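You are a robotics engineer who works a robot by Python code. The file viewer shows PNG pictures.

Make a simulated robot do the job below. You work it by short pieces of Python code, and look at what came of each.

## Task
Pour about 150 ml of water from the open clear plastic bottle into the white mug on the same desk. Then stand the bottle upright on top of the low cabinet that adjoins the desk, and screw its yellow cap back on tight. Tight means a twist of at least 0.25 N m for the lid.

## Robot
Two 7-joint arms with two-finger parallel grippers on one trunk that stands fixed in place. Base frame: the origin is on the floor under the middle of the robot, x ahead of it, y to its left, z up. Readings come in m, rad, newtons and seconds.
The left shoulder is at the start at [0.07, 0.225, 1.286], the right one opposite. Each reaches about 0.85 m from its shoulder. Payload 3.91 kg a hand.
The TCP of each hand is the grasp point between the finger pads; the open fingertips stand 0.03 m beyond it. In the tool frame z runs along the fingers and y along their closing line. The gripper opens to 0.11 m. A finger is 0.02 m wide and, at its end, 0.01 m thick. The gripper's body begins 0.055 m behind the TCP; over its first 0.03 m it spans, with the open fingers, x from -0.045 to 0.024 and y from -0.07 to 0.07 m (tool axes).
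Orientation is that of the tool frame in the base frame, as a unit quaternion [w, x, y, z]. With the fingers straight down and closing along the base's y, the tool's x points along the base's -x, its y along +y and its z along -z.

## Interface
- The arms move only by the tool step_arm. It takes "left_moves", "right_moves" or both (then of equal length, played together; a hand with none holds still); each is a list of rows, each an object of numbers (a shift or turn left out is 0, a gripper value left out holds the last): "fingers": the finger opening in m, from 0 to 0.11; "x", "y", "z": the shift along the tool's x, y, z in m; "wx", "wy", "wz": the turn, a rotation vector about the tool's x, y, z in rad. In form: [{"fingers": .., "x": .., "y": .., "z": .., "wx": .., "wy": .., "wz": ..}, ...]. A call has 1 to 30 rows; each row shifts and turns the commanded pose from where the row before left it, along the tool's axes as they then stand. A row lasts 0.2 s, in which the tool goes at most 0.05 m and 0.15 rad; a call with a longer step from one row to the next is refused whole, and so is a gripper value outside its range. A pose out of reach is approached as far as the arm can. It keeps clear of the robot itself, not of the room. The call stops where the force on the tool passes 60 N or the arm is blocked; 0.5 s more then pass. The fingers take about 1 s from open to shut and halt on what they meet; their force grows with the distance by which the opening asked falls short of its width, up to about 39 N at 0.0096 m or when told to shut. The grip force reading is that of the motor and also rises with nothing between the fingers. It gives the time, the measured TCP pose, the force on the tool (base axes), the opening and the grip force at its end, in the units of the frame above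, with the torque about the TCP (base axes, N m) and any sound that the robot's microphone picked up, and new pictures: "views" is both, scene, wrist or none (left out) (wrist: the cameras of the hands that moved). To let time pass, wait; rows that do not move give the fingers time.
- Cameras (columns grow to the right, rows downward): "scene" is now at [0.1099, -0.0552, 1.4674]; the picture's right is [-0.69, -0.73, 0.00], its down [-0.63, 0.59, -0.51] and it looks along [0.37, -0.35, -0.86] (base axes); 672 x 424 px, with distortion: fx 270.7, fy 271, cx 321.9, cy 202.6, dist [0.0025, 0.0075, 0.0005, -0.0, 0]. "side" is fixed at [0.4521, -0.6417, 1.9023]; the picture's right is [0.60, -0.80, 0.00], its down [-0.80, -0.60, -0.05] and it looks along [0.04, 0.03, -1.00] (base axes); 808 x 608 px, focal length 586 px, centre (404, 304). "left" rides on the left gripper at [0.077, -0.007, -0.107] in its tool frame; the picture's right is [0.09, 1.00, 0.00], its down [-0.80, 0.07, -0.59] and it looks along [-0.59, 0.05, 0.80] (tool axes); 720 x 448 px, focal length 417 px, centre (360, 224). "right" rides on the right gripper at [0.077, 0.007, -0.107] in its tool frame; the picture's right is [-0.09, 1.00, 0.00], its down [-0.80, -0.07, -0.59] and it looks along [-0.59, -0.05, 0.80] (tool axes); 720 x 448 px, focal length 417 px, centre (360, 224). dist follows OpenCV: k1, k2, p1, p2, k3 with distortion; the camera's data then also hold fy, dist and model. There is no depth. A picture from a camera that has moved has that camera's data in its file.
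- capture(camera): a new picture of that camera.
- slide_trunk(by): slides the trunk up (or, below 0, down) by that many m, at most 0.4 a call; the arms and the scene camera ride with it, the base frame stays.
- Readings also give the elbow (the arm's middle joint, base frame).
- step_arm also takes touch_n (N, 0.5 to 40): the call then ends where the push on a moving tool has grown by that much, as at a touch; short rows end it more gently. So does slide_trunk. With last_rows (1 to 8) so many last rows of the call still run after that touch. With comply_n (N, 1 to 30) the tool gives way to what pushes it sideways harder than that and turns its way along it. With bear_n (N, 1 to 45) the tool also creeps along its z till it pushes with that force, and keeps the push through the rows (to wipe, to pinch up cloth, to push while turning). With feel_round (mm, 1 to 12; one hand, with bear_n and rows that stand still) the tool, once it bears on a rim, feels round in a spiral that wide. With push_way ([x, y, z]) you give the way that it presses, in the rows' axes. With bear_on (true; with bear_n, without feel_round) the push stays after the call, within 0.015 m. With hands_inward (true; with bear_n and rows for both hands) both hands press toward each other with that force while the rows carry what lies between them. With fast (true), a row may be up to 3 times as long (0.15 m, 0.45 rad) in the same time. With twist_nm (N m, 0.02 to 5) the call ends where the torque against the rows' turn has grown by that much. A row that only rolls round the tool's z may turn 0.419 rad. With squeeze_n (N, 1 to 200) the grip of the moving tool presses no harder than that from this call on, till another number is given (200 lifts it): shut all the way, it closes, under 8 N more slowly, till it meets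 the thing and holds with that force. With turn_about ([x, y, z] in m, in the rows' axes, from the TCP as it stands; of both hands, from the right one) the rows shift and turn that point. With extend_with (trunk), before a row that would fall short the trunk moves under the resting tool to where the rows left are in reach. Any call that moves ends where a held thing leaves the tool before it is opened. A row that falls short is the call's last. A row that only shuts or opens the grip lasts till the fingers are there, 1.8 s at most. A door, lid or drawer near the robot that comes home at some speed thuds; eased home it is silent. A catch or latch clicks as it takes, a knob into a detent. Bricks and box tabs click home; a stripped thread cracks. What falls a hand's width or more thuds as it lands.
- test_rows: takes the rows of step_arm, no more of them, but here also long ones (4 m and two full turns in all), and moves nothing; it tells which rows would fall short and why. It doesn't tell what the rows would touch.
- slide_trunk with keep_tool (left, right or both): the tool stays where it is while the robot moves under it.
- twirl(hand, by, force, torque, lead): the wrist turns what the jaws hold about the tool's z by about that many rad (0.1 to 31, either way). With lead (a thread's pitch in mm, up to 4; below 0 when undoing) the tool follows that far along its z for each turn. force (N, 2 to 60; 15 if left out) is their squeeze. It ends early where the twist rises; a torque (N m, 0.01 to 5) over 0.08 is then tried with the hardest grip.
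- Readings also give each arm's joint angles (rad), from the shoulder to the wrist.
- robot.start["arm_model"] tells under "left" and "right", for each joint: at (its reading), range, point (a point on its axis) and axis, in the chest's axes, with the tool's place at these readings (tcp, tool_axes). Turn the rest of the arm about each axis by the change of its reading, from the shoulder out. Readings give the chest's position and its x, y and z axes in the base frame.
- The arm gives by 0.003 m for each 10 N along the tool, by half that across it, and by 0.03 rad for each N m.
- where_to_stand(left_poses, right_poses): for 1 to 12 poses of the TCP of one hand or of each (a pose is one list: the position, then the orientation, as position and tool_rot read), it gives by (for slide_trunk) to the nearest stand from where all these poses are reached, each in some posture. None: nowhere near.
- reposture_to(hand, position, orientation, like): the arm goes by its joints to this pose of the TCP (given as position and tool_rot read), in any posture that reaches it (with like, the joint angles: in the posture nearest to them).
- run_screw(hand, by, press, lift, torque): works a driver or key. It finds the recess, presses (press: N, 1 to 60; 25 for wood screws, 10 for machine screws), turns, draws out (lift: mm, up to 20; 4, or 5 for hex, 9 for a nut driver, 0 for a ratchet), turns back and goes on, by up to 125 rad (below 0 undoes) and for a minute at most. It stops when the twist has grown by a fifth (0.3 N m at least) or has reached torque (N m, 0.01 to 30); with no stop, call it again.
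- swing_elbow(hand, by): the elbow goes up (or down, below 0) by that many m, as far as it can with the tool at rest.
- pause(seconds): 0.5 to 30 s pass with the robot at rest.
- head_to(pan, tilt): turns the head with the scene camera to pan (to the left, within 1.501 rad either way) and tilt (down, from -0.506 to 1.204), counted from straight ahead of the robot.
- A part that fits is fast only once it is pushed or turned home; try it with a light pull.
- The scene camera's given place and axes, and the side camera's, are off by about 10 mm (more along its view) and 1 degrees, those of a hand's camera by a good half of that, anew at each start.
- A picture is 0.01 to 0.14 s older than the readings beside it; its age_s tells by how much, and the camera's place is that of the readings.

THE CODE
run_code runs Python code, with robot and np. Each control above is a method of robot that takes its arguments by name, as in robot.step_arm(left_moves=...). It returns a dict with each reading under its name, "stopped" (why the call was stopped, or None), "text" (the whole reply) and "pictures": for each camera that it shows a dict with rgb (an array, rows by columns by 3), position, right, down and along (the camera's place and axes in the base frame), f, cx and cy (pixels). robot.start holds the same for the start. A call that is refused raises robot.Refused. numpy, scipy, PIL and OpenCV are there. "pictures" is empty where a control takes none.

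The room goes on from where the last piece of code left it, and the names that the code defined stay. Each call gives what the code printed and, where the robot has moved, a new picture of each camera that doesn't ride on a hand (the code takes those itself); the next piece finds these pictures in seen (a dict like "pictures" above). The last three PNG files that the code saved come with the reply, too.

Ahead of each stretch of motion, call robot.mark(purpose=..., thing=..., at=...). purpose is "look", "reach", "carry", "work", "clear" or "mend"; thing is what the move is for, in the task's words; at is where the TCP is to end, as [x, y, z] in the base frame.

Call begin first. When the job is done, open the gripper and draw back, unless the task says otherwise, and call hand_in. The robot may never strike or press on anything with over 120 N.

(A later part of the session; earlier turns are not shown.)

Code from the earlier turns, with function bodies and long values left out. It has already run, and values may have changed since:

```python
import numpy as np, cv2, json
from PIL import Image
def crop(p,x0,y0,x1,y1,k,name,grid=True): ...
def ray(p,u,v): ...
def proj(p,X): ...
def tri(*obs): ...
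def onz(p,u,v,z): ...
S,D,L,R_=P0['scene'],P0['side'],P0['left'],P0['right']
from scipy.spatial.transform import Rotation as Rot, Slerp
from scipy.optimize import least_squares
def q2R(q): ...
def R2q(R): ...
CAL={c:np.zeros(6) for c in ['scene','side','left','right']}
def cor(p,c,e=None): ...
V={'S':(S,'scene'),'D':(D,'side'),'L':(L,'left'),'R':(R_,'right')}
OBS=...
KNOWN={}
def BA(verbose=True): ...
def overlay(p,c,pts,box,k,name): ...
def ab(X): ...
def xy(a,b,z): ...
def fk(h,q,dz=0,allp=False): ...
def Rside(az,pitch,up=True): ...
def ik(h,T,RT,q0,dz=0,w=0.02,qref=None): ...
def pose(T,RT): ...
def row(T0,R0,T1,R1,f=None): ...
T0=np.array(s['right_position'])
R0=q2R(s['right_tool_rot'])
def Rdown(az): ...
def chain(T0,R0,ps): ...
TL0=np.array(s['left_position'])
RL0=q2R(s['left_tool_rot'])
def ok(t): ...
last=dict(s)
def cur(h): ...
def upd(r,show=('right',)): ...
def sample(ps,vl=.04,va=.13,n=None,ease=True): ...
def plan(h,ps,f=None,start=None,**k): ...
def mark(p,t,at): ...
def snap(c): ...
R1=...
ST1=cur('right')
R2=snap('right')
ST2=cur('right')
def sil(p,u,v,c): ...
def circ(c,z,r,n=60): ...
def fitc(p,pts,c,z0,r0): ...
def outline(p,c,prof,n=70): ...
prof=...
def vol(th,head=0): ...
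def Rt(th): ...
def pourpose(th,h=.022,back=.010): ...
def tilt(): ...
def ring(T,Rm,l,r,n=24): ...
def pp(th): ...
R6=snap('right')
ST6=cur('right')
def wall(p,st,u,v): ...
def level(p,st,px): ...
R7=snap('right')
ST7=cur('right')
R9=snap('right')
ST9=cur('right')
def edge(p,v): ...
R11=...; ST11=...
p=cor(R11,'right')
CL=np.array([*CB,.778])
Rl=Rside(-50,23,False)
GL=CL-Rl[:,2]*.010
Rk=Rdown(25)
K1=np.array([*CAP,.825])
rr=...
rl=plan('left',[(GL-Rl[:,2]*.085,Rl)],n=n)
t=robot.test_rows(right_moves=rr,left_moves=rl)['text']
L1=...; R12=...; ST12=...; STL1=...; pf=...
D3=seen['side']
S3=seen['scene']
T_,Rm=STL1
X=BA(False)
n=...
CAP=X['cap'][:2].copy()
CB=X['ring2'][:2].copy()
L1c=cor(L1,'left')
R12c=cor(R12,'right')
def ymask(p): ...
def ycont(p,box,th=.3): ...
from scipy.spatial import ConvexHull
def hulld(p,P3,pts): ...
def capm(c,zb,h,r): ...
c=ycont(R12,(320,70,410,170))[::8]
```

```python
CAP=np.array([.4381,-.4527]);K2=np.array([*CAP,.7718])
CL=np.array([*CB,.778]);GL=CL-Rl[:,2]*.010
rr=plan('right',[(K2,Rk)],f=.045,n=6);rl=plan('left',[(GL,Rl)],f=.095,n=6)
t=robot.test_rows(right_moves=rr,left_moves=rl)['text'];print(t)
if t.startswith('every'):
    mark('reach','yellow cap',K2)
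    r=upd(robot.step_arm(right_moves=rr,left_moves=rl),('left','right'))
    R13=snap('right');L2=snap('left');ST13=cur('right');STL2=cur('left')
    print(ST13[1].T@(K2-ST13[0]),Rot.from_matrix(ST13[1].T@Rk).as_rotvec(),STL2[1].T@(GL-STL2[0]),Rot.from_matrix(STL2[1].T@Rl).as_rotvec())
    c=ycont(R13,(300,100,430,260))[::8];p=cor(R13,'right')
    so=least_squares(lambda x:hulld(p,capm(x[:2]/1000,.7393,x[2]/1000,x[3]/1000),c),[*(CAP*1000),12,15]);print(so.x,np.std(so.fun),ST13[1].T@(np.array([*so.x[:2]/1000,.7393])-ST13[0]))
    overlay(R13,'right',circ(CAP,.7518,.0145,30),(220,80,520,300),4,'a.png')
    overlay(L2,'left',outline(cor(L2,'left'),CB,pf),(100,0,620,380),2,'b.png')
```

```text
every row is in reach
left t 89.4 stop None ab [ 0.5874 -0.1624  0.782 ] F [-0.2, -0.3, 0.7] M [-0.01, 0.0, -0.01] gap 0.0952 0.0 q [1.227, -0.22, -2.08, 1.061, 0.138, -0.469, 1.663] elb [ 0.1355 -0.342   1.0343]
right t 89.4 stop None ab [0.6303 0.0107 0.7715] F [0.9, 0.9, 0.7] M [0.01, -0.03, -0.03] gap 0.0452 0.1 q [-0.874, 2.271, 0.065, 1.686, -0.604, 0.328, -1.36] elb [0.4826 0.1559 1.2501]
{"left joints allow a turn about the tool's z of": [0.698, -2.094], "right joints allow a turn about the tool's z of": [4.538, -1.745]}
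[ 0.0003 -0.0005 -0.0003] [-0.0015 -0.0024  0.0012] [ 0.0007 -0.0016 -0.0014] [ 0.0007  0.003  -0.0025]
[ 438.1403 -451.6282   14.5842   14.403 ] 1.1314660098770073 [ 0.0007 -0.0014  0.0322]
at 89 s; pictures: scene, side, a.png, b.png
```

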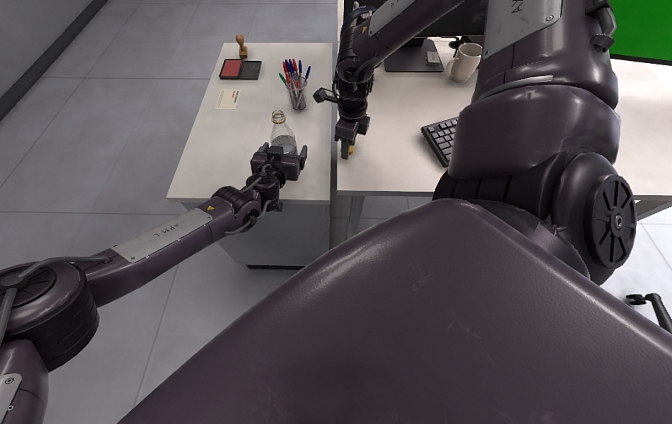

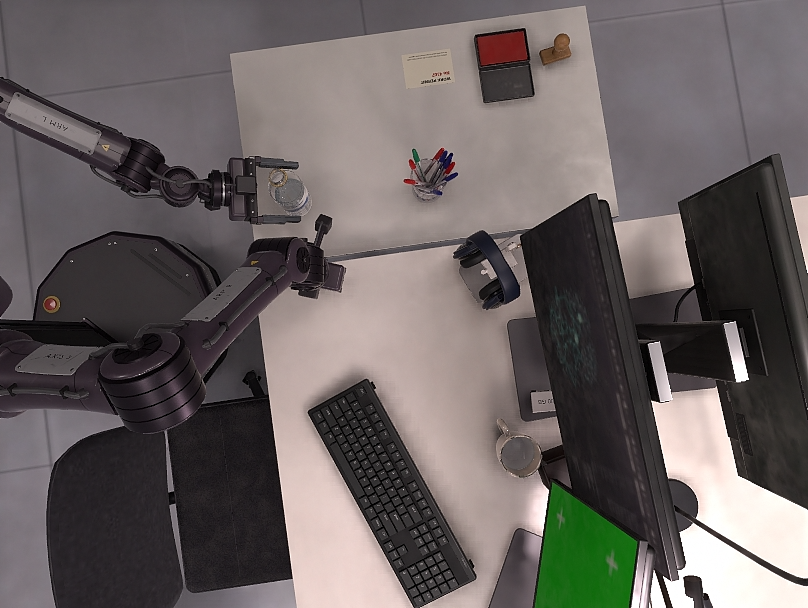

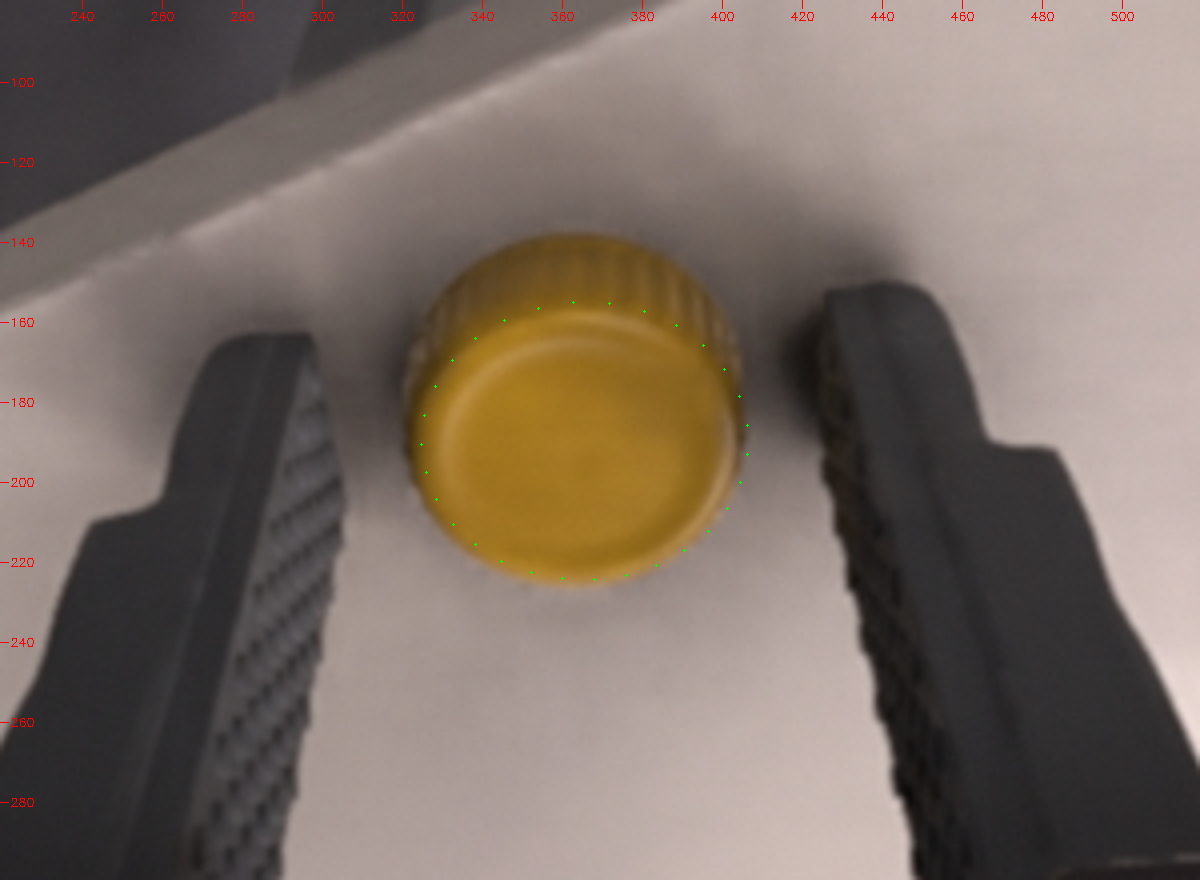

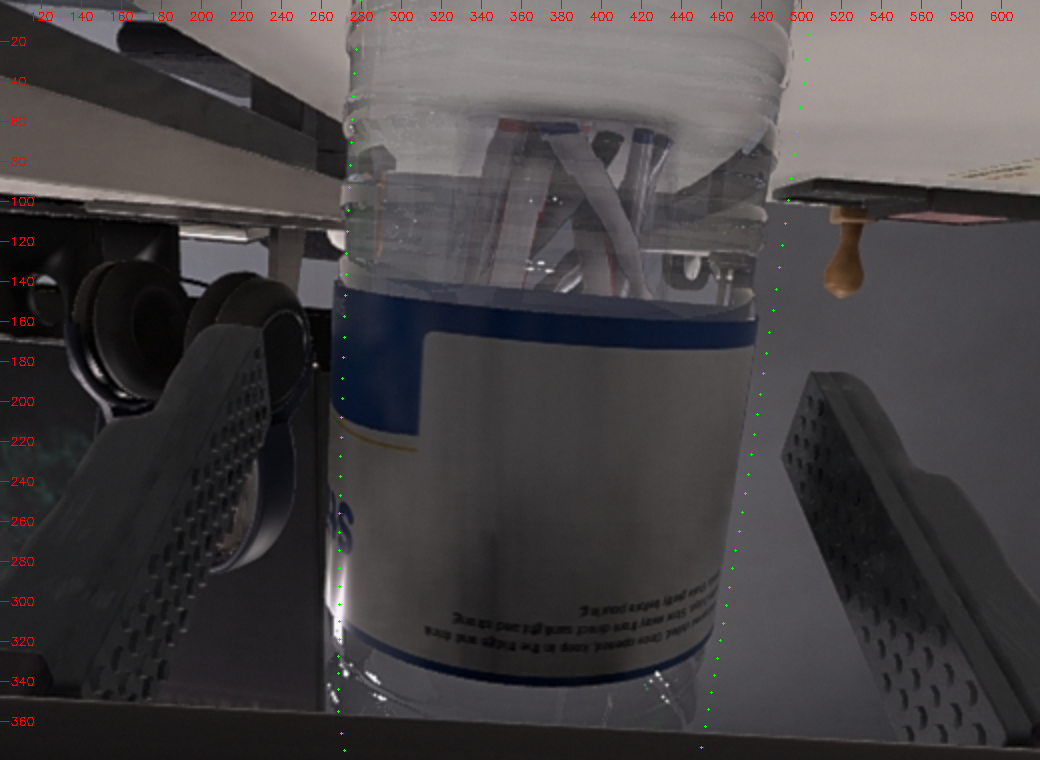

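```python
for p,st in((L1,STL1),(L2,STL2),(R12,ST12),(R13,ST13),(R11,ST11)): print(st[1].T@(p['position']-st[0]),st[1].T@p['along'])
p=cor(L2,'left');T_,Rm=STL2
for loc in([.0092,-.0485,.03],[.0092,.0485,.03],[-.01,.0485,.03]): print(proj(p,T_+Rm@loc))
px=[(265.3,160),(477,165),(264.3,220),(469.5,225),(263,290),(459,300)]
so=least_squares(lambda x:[sil(p,u,v,x/1000)[1]*1000-31.6 for u,v in px],CB*1000);print(so.x,so.fun,Rm.T@(np.array([*so.x/1000,.778])-T_),Rm.T@(CL-T_))
print(last['left_position'],last['left_tool_rot'])
crop(L2,210,130,530,330,4,'a.png')
```

```text
[ 0.0768 -0.0042 -0.1059] [-0.5921  0.0518  0.8043]
[ 0.0757 -0.0069 -0.108 ] [-0.5908  0.0536  0.805 ]
[ 0.0758  0.0065 -0.1059] [-0.5917 -0.0533  0.8044]
[ 0.0761  0.006  -0.1068] [-0.5931 -0.0549  0.8033]
[ 0.0756  0.0074 -0.1082] [-0.5929 -0.0515  0.8036]
[237.7292 159.1322]
[510.1629 180.7155]
[495.0264 223.4495]
[ 531.1288 -307.1306] [ 0.2027 -0.2713  0.0025  0.0707 -0.2084  0.1975] [ 0.0015 -0.0036  0.0068] [ 0.0007 -0.0016  0.0086]
[0.5302, -0.3005, 0.782] [0.502, 0.353, 0.755, -0.233]
at 89 s; pictures: a.png
```

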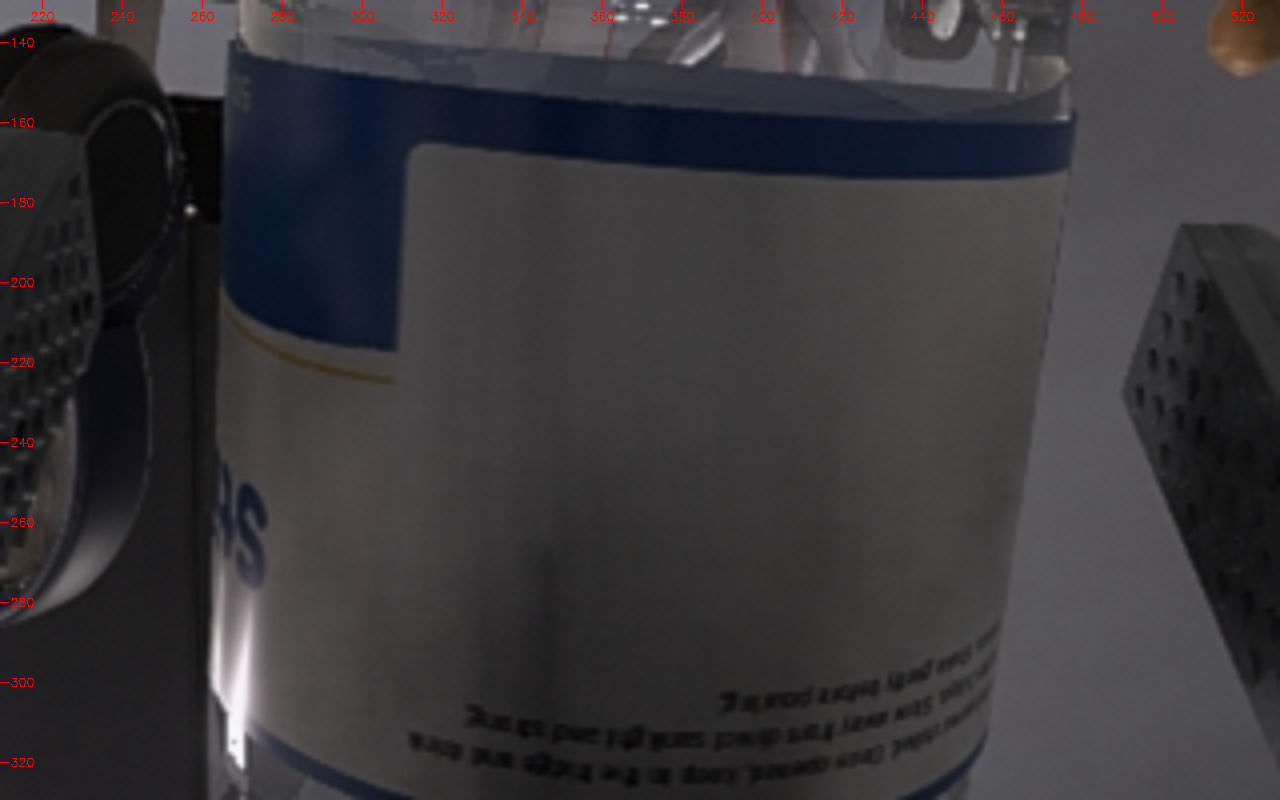

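```python
def toolcam(c,pairs,obs):
    pos=np.mean([st[1].T@(p['position']-st[0]) for p,st in pairs],0)
    q=dict(f=416.6,cx=360.,cy=224.,position=pos)
    for k in('right','down','along'): q[k]=np.mean([st[1].T@p[k] for p,st in pairs],0)
    def f(x):
        cc=cor(q,c,x[:6]); r=[]
        for (sx,yy),uv in obs: r+=list((proj(cc,[sx*x[6],yy+np.sign(yy)*x[7],.03])-uv)/.6)
        return np.r_[r,(x[:3]-CAL[c][:3])/.0015,(x[3:6]-CAL[c][3:])/.002,(x[6]-.01)/.001,x[7]/.001]
    so=least_squares(f,np.r_[CAL[c],.01,0],x_scale=.001);print(c,so.x,np.round(so.fun,1))
    return cor(q,c,so.x[:6])
TCL=toolcam('left',[(L,(TL0,RL0)),(L1,STL1),(L2,STL2)],[((1,-.0551),(208,162)),((-1,-.0551),(214,208)),((1,.0551),(525.5,187)),((-1,.0551),(509.5,229)),((1,-.0476),(230.5,163)),((-1,-.0476),(234.7,209)),((1,.0476),(504.5,185.5)),((-1,.0476),(490,227.5))])
TCR=toolcam('right',[(R_,(T0,R0)),(R1,ST1),(R2,ST2),(R6,ST6),(R7,ST7),(R9,ST9),(R11,ST11),(R12,ST12),(R13,ST13)],[((1,-.0549),(211,170)),((-1,-.0549),(225.3,212)),((1,.0549),(517.3,145)),((-1,.0549),(511,191)),((1,-.0301),(277,164)),((-1,-.0301),(287,207)),((1,.0301),(447,150.3)),((-1,.0301),(445,196.5)),((1,-.0226),(297,162.5)),((-1,-.0226),(305.7,205.5)),((1,.0226),(425.7,152))])
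print(TCL['position'],TCR['position'])
def inworld(tc,st):
    q=dict(tc);q['position']=st[0]+st[1]@tc['position']
    for k in('right','down','along'): q[k]=st[1]@tc[k]
    return q
p=inworld(TCL,STL2);T_,Rm=STL2
so=least_squares(lambda x:[sil(p,u,v,x/1000)[1]*1000-31.6 for u,v in px],CB*1000);print('bottle',so.x,Rm.T@(np.array([*so.x/1000,.778])-T_))
def capt(x,y,zb,h,r): return circ([x,y],zb,r,48)+circ([x,y],zb-h+.001,r,48)+circ([x,y],zb-h,r-.001,48)
c=ycont(R13,(312,125,410,235),.38)[::8]
for zb in(.031,.032,.033):
    so=least_squares(lambda x:hulld(TCR,capt(x[0]/1000,x[1]/1000,zb,x[2]/1000,x[3]/1000),c),[0.1,0.1,12,15],loss='soft_l1');print(zb,so.x,np.std(so.fun))
```

```text
left [-0.0046 -0.0099  0.0043  0.0015  0.0091  0.0002  0.0095  0.0007] [-0.1 -0.3  0.4 -0.5 -0.3 -0.3 -0.6 -0.1 -0.4  1.   0.3  0.3  0.7 -0.4
  0.2  0.1  1.1 -0.7  0.6  0.2  0.3 -0.5 -0.5  0.7]
right [-0.0011 -0.0034 -0.0005  0.0001 -0.0036 -0.0001  0.0096  0.0008] [-0.3 -1.   0.2 -0.1  0.1 -0.1 -0.6 -0.2 -0.2  0.2  0.1  0.7 -0.2  0.4
  0.4 -1.3  0.1  0.   0.3  0.8  0.2  0.4 -0.1 -0.4  0.6  0.1 -0.1 -0.2
 -0.4  0.8]
[ 0.0812 -0.0114 -0.0975] [ 0.0796  0.0064 -0.1056]
bottle [ 534.0645 -307.1153] [ 0.0008 -0.0013  0.0085]
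0.031 [ 2.5408 -0.0826 14.8628 13.7443] 1.7463585365285947
0.032 [ 1.9765 -0.1303 14.9642 13.8449] 1.7463585846435994
0.033 [ 1.4123 -0.1779 15.0657 13.9454] 1.7463585207810643
at 89 s; pictures: none, as the robot has not moved
```

```python
c=np.array([(364,137.7),(362,225.7),(320.3,186),(406.2,185),(335,149.5),(393,148.5)])
for zb in(.031,.033,.032):
    so=least_squares(lambda x:hulld(TCR,capt(x[0]/1000,x[1]/1000,zb,x[2]/1000,x[3]/1000),c),[0.1,0.1,12,15]);print(zb,so.x,np.std(so.fun))
dx,dy=np.clip(so.x[:2]/1000,-.002,.002)
mark('reach','yellow cap',K2)
r=upd(robot.step_arm(right_moves=[dict(x=float(dx),y=float(dy),fingers=.038),dict(fingers=0.),{},{}],left_moves=[dict(y=-.0013,fingers=.075),dict(fingers=0.),{},{}],squeeze_n=20),('left','right'))
R14=snap('right');L3=snap('left');ST14=cur('right');STL3=cur('left')
crop(R14,280,110,450,260,7,'a.png');crop(L3,210,130,530,330,4,'b.png')
```

```text
0.031 [ 1.4583  0.2774 12.098  15.2454] 0.46531529948029937
0.033 [ 0.3139  0.1874 12.2605 15.4686] 0.46531529947245814
0.032 [ 0.8861  0.2324 12.1792 15.357 ] 0.4653152994790861
left t 91.7 stop None ab [ 0.5867 -0.1617  0.7821] F [-0.5, 0.7, 0.5] M [-0.01, -0.01, -0.02] gap 0.0608 18.3 q [1.222, -0.223, -2.077, 1.056, 0.134, -0.471, 1.662] elb [ 0.1372 -0.3393  1.0297]
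right t 91.7 stop None ab [0.63   0.0107 0.7723] F [0.9, 0.0, 1.3] M [-0.04, 0.0, -0.03] gap 0.031 18.1 q [-0.88, 2.272, 0.068, 1.682, -0.602, 0.332, -1.358] elb [0.4842 0.156  1.2506]
{'left_mean force': [0.06, 0.16, 0.69], 'right_mean force': [-0.52, 0.15, 0.34], "left joints allow a turn about the tool's z of": [0.698, -2.094], "right joints allow a turn about the tool's z of": [4.538, -1.745]}
at 92 s; pictures: scene, side, a.png, b.png
```

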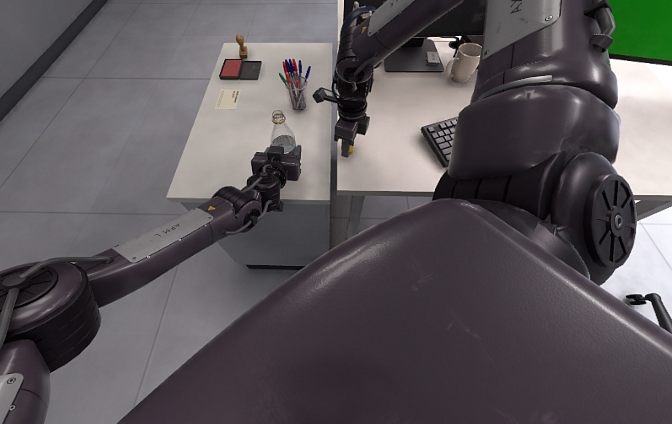

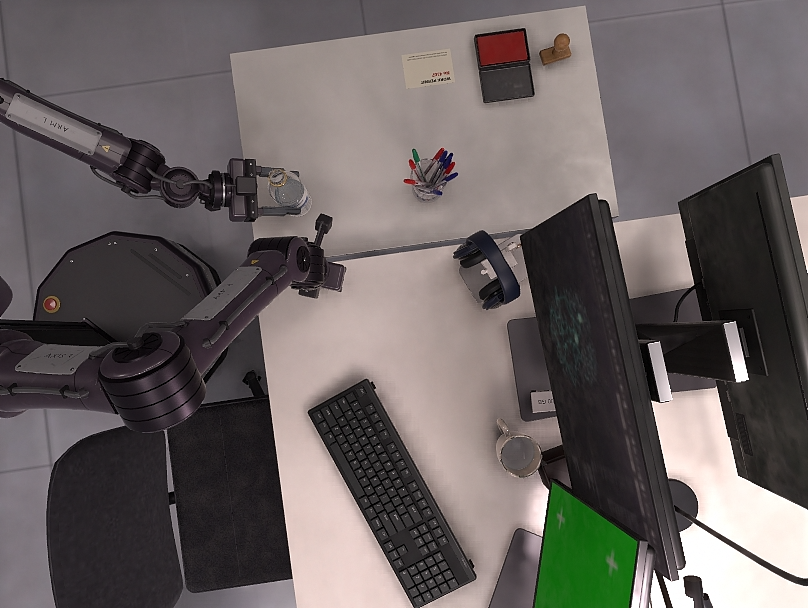

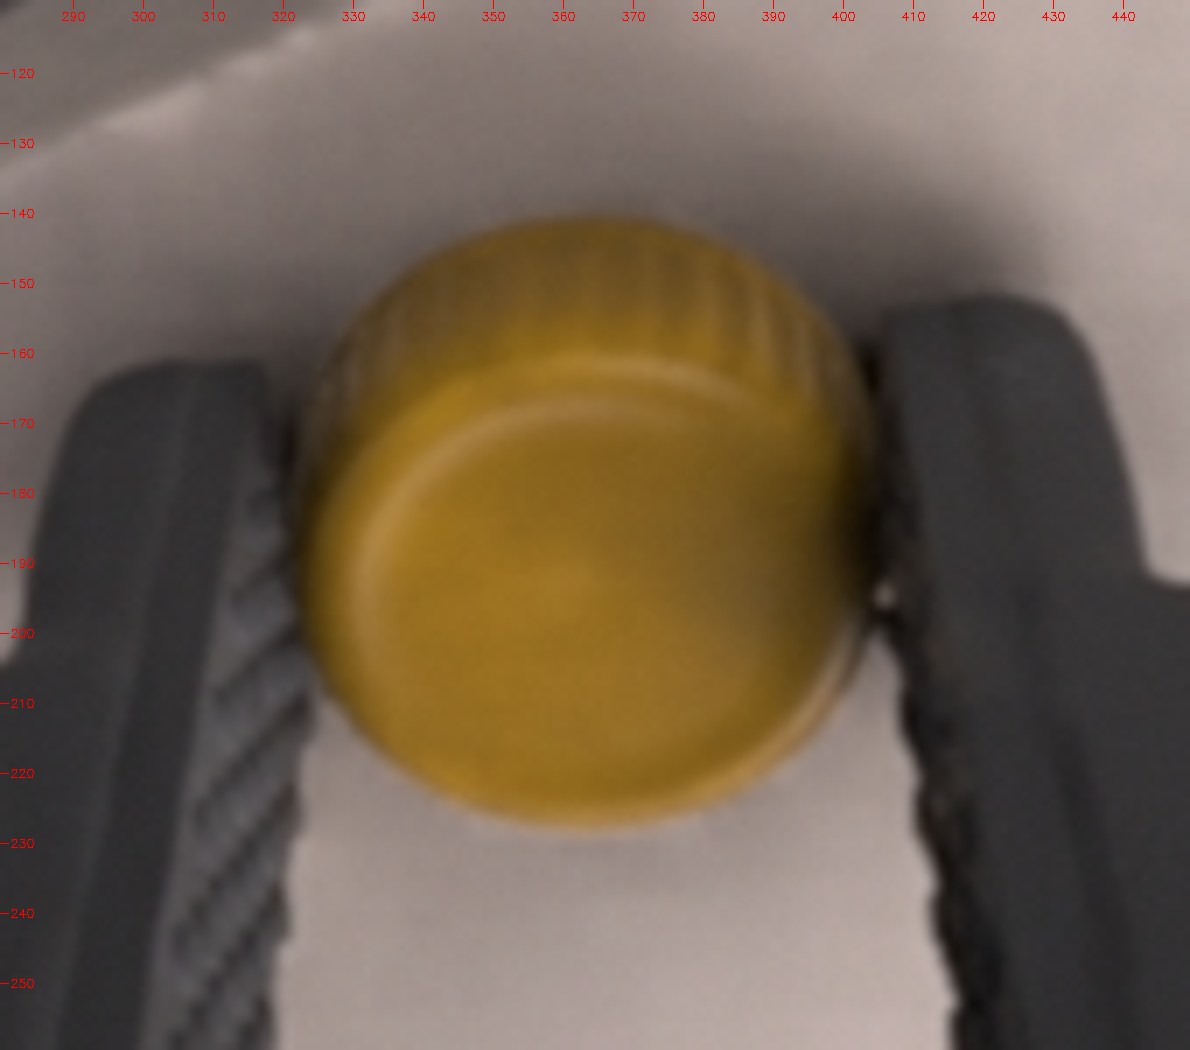

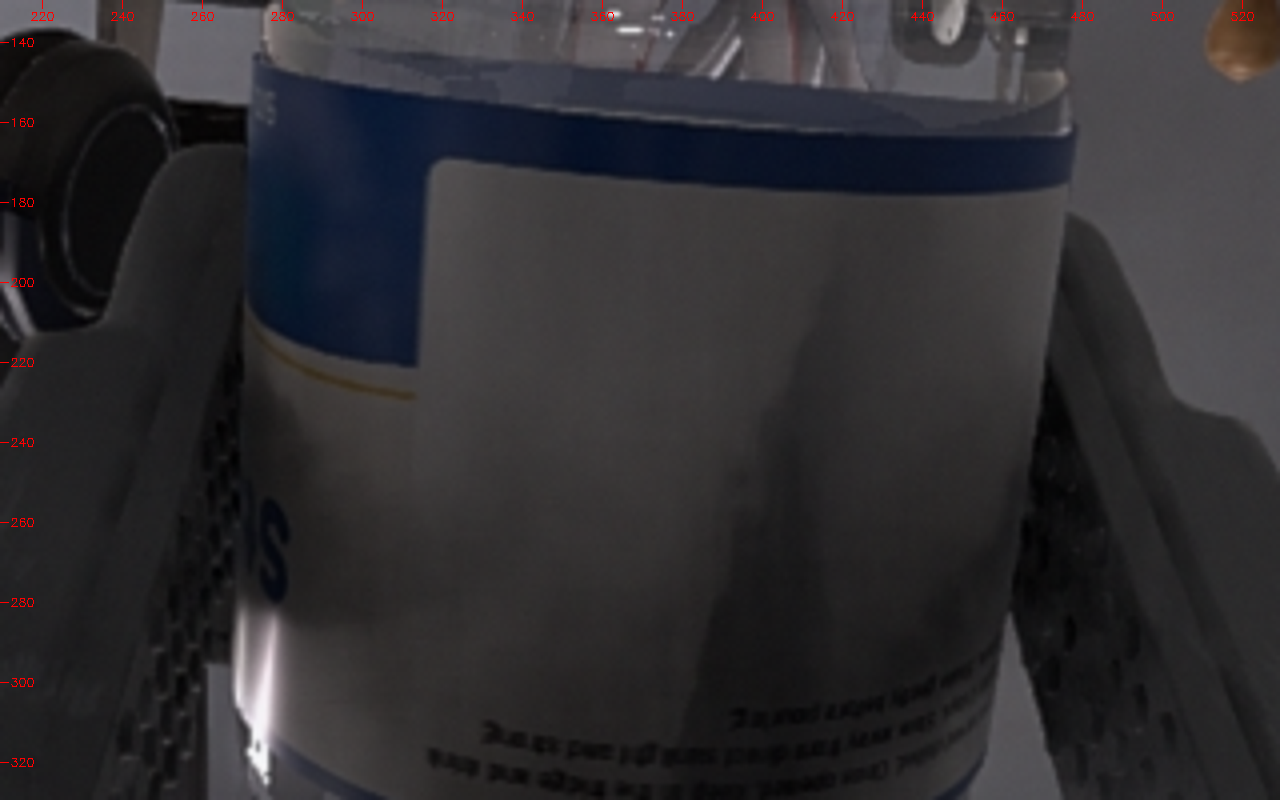

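```python
D4=seen['side'];S4=seen['scene']
def pair(p1,p2,box,k,name):
    crop(p1,*box,k,'t1.jpg');crop(p2,*box,k,'t2.jpg')
    Image.fromarray(np.hstack([np.array(Image.open('t1.jpg')),np.array(Image.open('t2.jpg'))])).save(name)
pair(D3,D4,(255,155,320,225),10,'a.png');pair(S3,S4,(255,100,315,180),10,'b.png');pair(L2,L3,(240,0,520,370),3,'c.png')
```

```text
at 92 s; pictures: a.png, b.png, c.png
```

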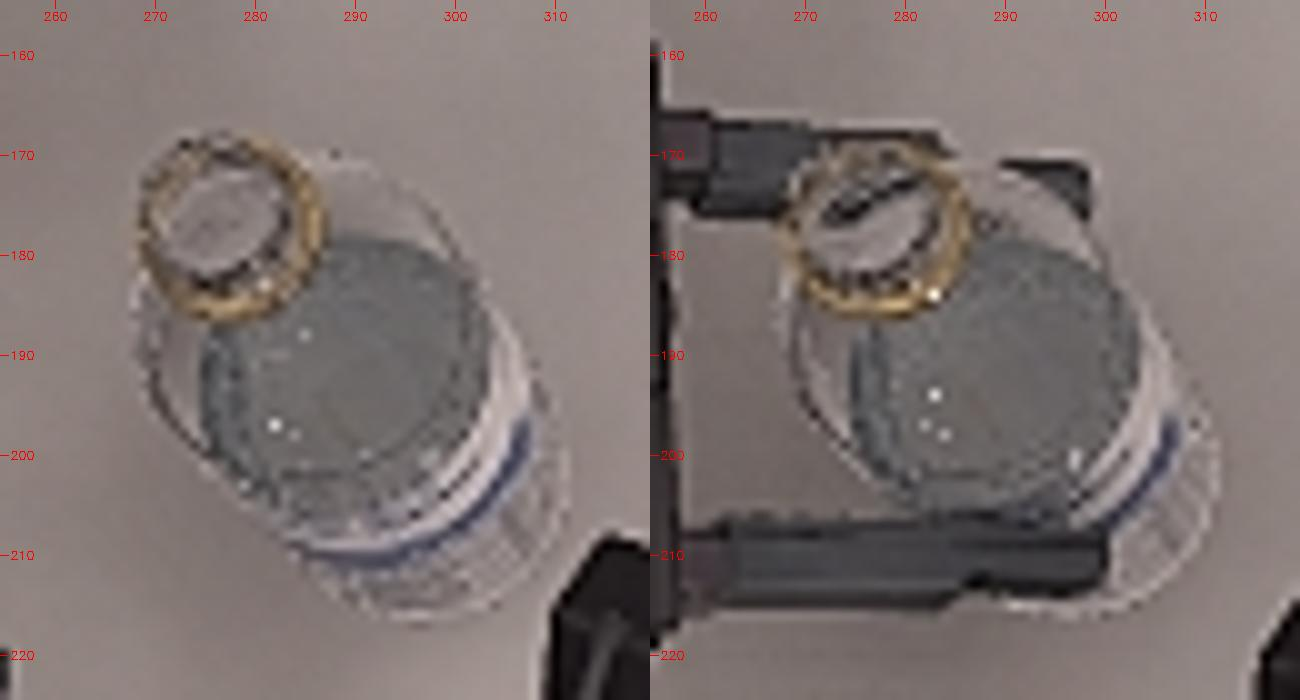

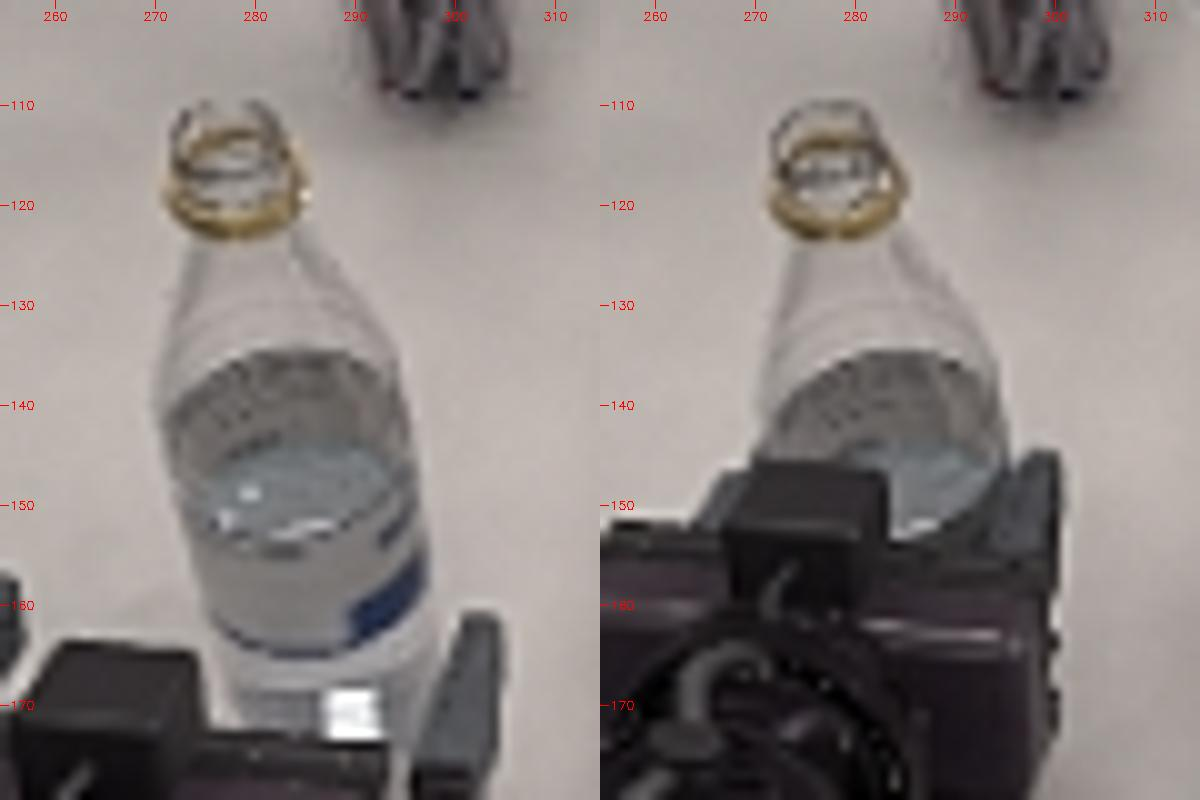

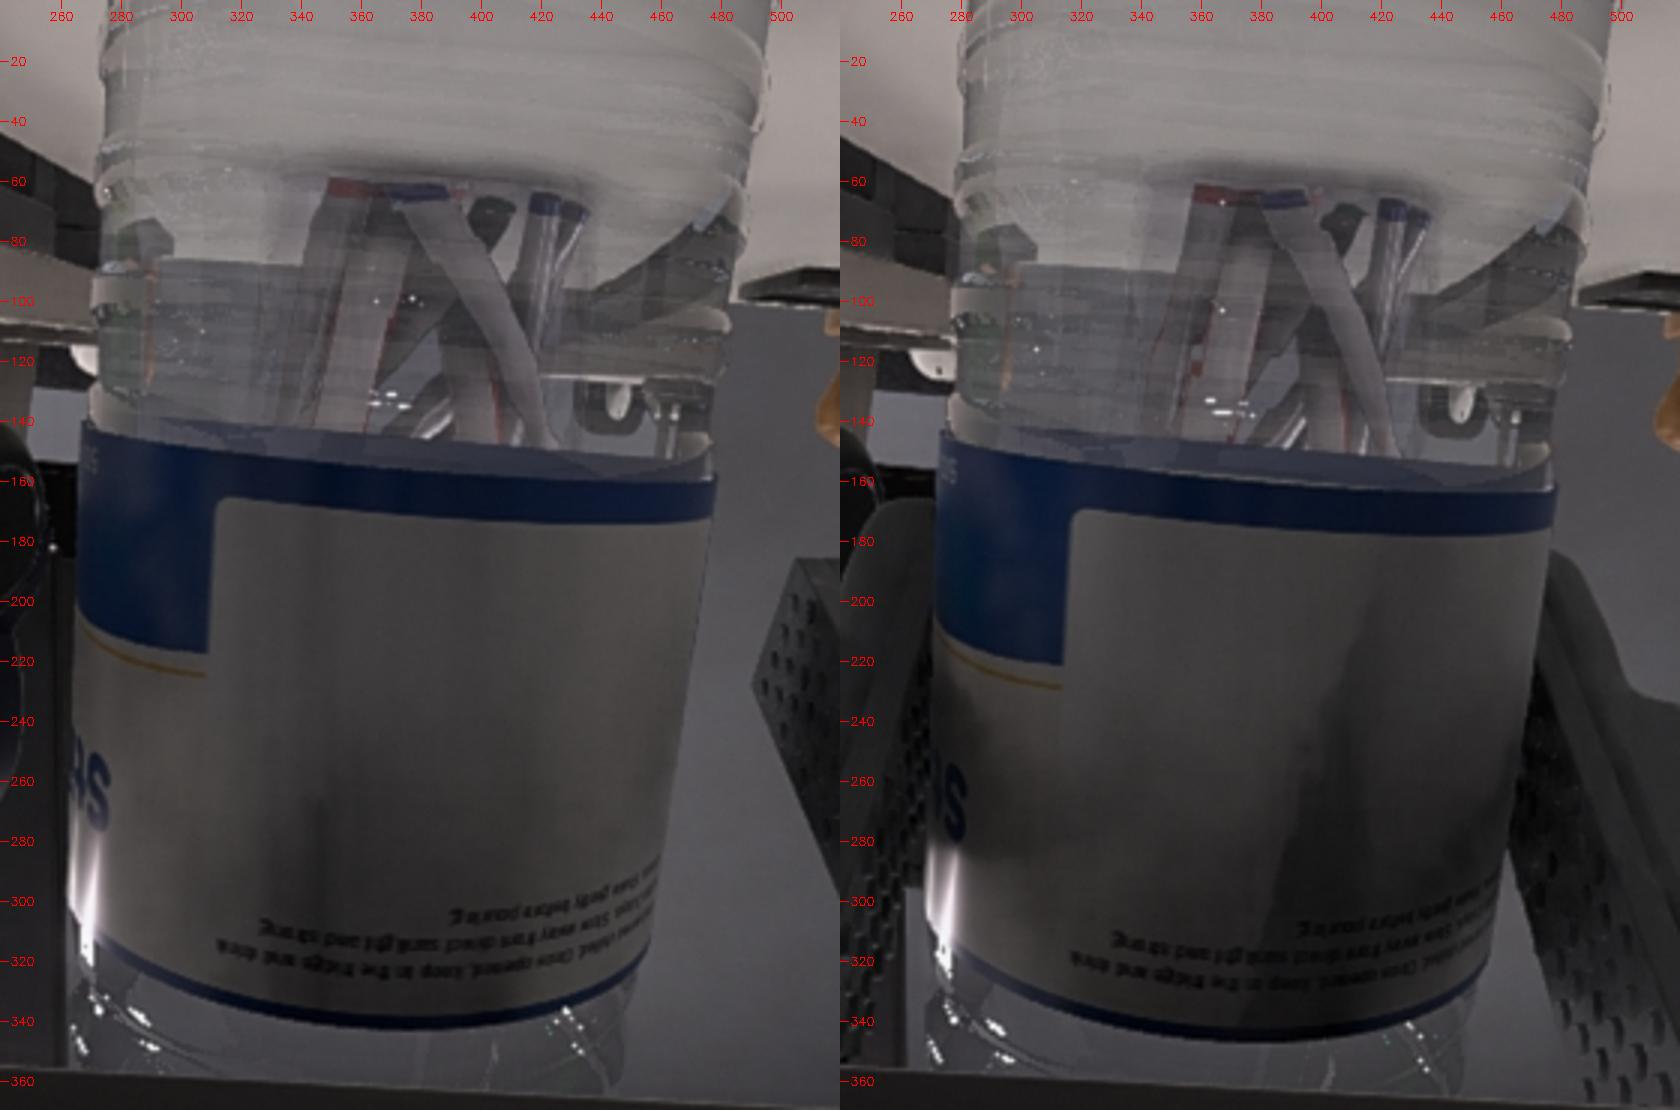

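```python
Rh=Rdown(100);H=np.array([*CB,.962])
ps=[(np.array([*CAP,.83]),Rdown(35)),(np.array([*(CAP*.7+CB*.3),.945]),Rdown(70)),(np.array([*(CAP*.25+CB*.75),.972]),Rdown(90)),(H,Rh)]
rr=plan('right',ps,vl=.035)
t=robot.test_rows(right_moves=rr+[dict(z=.04)])['text'];print(len(rr),t)
if t.startswith('every'):
    mark('carry','yellow cap',[*CB,.927])
    r=upd(robot.step_arm(right_moves=rr),('left','right'))
    R15=snap('right');ST15=cur('right')
    print(ST15[0]-H,Rot.from_matrix(ST15[1].T@Rh).as_rotvec())
    CAL['none']=np.zeros(6)
    p=inworld(TCR,ST15);p['rgb']=R15['rgb']
    overlay(p,'none',circ(CB,.901,.0124,40)+circ(CB,.889,.0157,40),(290,70,440,240),7,'a.png')
```

```text
13 every row is in reach
left t 94.8 stop None ab [ 0.5864 -0.1616  0.7821] F [0.2, -0.4, 1.0] M [-0.05, -0.01, 0.01] gap 0.0605 18.2 q [1.222, -0.223, -2.079, 1.058, 0.136, -0.473, 1.66] elb [ 0.141  -0.3384  1.0325]
right t 94.8 stop None ab [ 0.5946 -0.162   0.9608] F [0.0, 1.0, -0.6] M [0.03, 0.02, -0.02] gap 0.031 18.4 q [-0.785, 2.512, 0.599, 1.587, -1.126, 0.595, -2.532] elb [0.46   0.0964 1.305 ]
{"right joints allow a turn about the tool's z of": [5.585, -0.524]}
[ 0.0011  0.0015 -0.0012] [-0.0046  0.0039 -0.0004]
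at 95 s; pictures: scene, side, a.png
```

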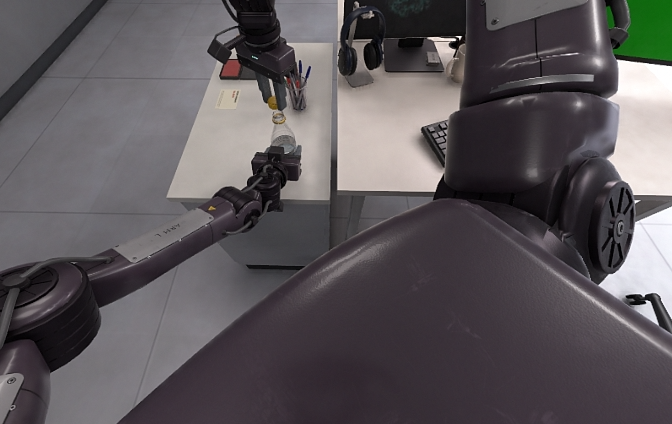

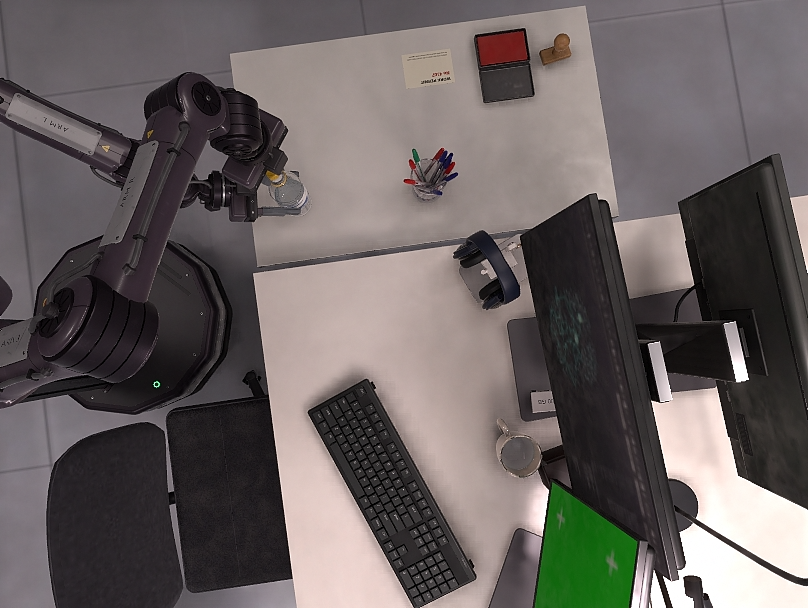

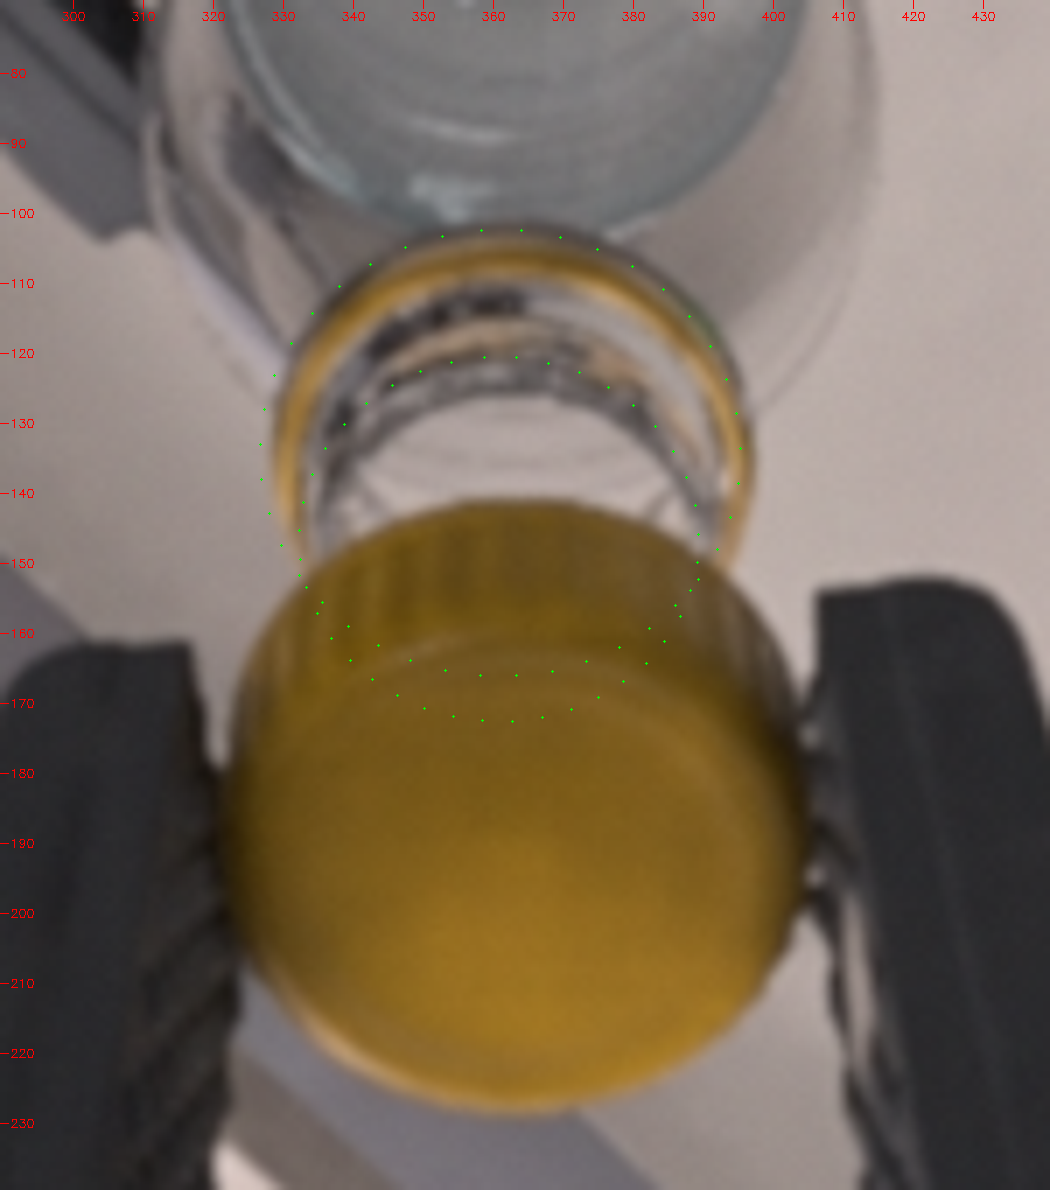

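```python
c=np.array([(363,140.5),(363,228.7),(321,188),(405.6,188),(335,151.5),(393,152)])
so=least_squares(lambda x:hulld(TCR,capt(x[0]/1000,x[1]/1000,.0325,x[2]/1000,x[3]/1000),c),[0.1,0.1,12,15]);print('cap',so.x,np.std(so.fun)); capo=so.x[:2]/1000
def fitxy(p,px,z):
    P=np.array([onz(p,u,v,z)[:2] for u,v in px])*1000
    so=least_squares(lambda x:np.linalg.norm(P-x[:2],axis=1)-x[2],[*P.mean(0),12]);return so.x
ringpx=[(328.5,135),(397,134),(362.5,104),(338,113.5),(387.5,113.5),(331,147),(395,146)]
lippx=[(334.3,146),(390.8,146),(362.5,121.7),(342.5,129),(382.5,129)]
for zl in(.900,.9025):
    a=fitxy(p,ringpx,zl-.012);b=fitxy(p,lippx,zl)
    print(zl,a,b,ST15[1].T@(np.array([*a[:2]/1000,zl])-ST15[0]),ST15[1].T@(np.array([*b[:2]/1000,zl])-ST15[0]))
print(CB,ST15[1].T@(np.array([*CB,.901])-ST15[0]))
```

```text
cap [-0.2067  0.0493 13.3044 15.1992] 0.19197624724030715
0.9 [ 534.8483 -308.4073   15.7632] [ 534.7513 -308.2005   12.3955] [-0.0022 -0.0003  0.0608] [-0.002  -0.0004  0.0608]
0.9025 [ 534.7513 -307.2487   15.5419] [ 534.6487 -306.9612   12.2089] [-0.0011 -0.0002  0.0583] [-0.0008 -0.0003  0.0583]
[ 0.5339 -0.3074] [-0.0011 -0.001   0.0598]
at 95 s; pictures: none, as the robot has not moved
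```

```python
NK=np.array([.5347,-.3078])
H2=np.array([*NK,.901+.0325+.003])-Rh@[*capo,0]
mark('carry','yellow cap',[*NK,.927])
r=upd(robot.step_arm(right_moves=plan('right',[(H2,Rh)],n=4)))
R16=snap('right');ST16=cur('right');S5=snap('scene')
print(ST16[0]-H2,Rot.from_matrix(ST16[1].T@Rh).as_rotvec())
p=dict(TCR);p['rgb']=R16['rgb'];zl=ST16[0][2]-.901
overlay(p,'none',circ(capo,zl,.0123,40)+circ(capo,zl+.012,.0157,40),(290,90,440,240),7,'a.png')
crop(S5,250,85,305,140,14,'b.png')
```

```text
right t 95.8 stop None ab [ 0.5947 -0.1613  0.935 ] F [-0.4, -0.1, -0.3] M [-0.01, -0.01, 0.0] gap 0.031 18.3 q [-0.827, 2.492, 0.588, 1.599, -1.075, 0.553, -2.513] elb [0.4672 0.0962 1.2953]
{"right joints allow a turn about the tool's z of": [5.585, -0.524]}
[-0.      0.0011 -0.0015] [ 0.0018 -0.0041 -0.0032]
at 96 s; pictures: scene, side, a.png, b.png
```

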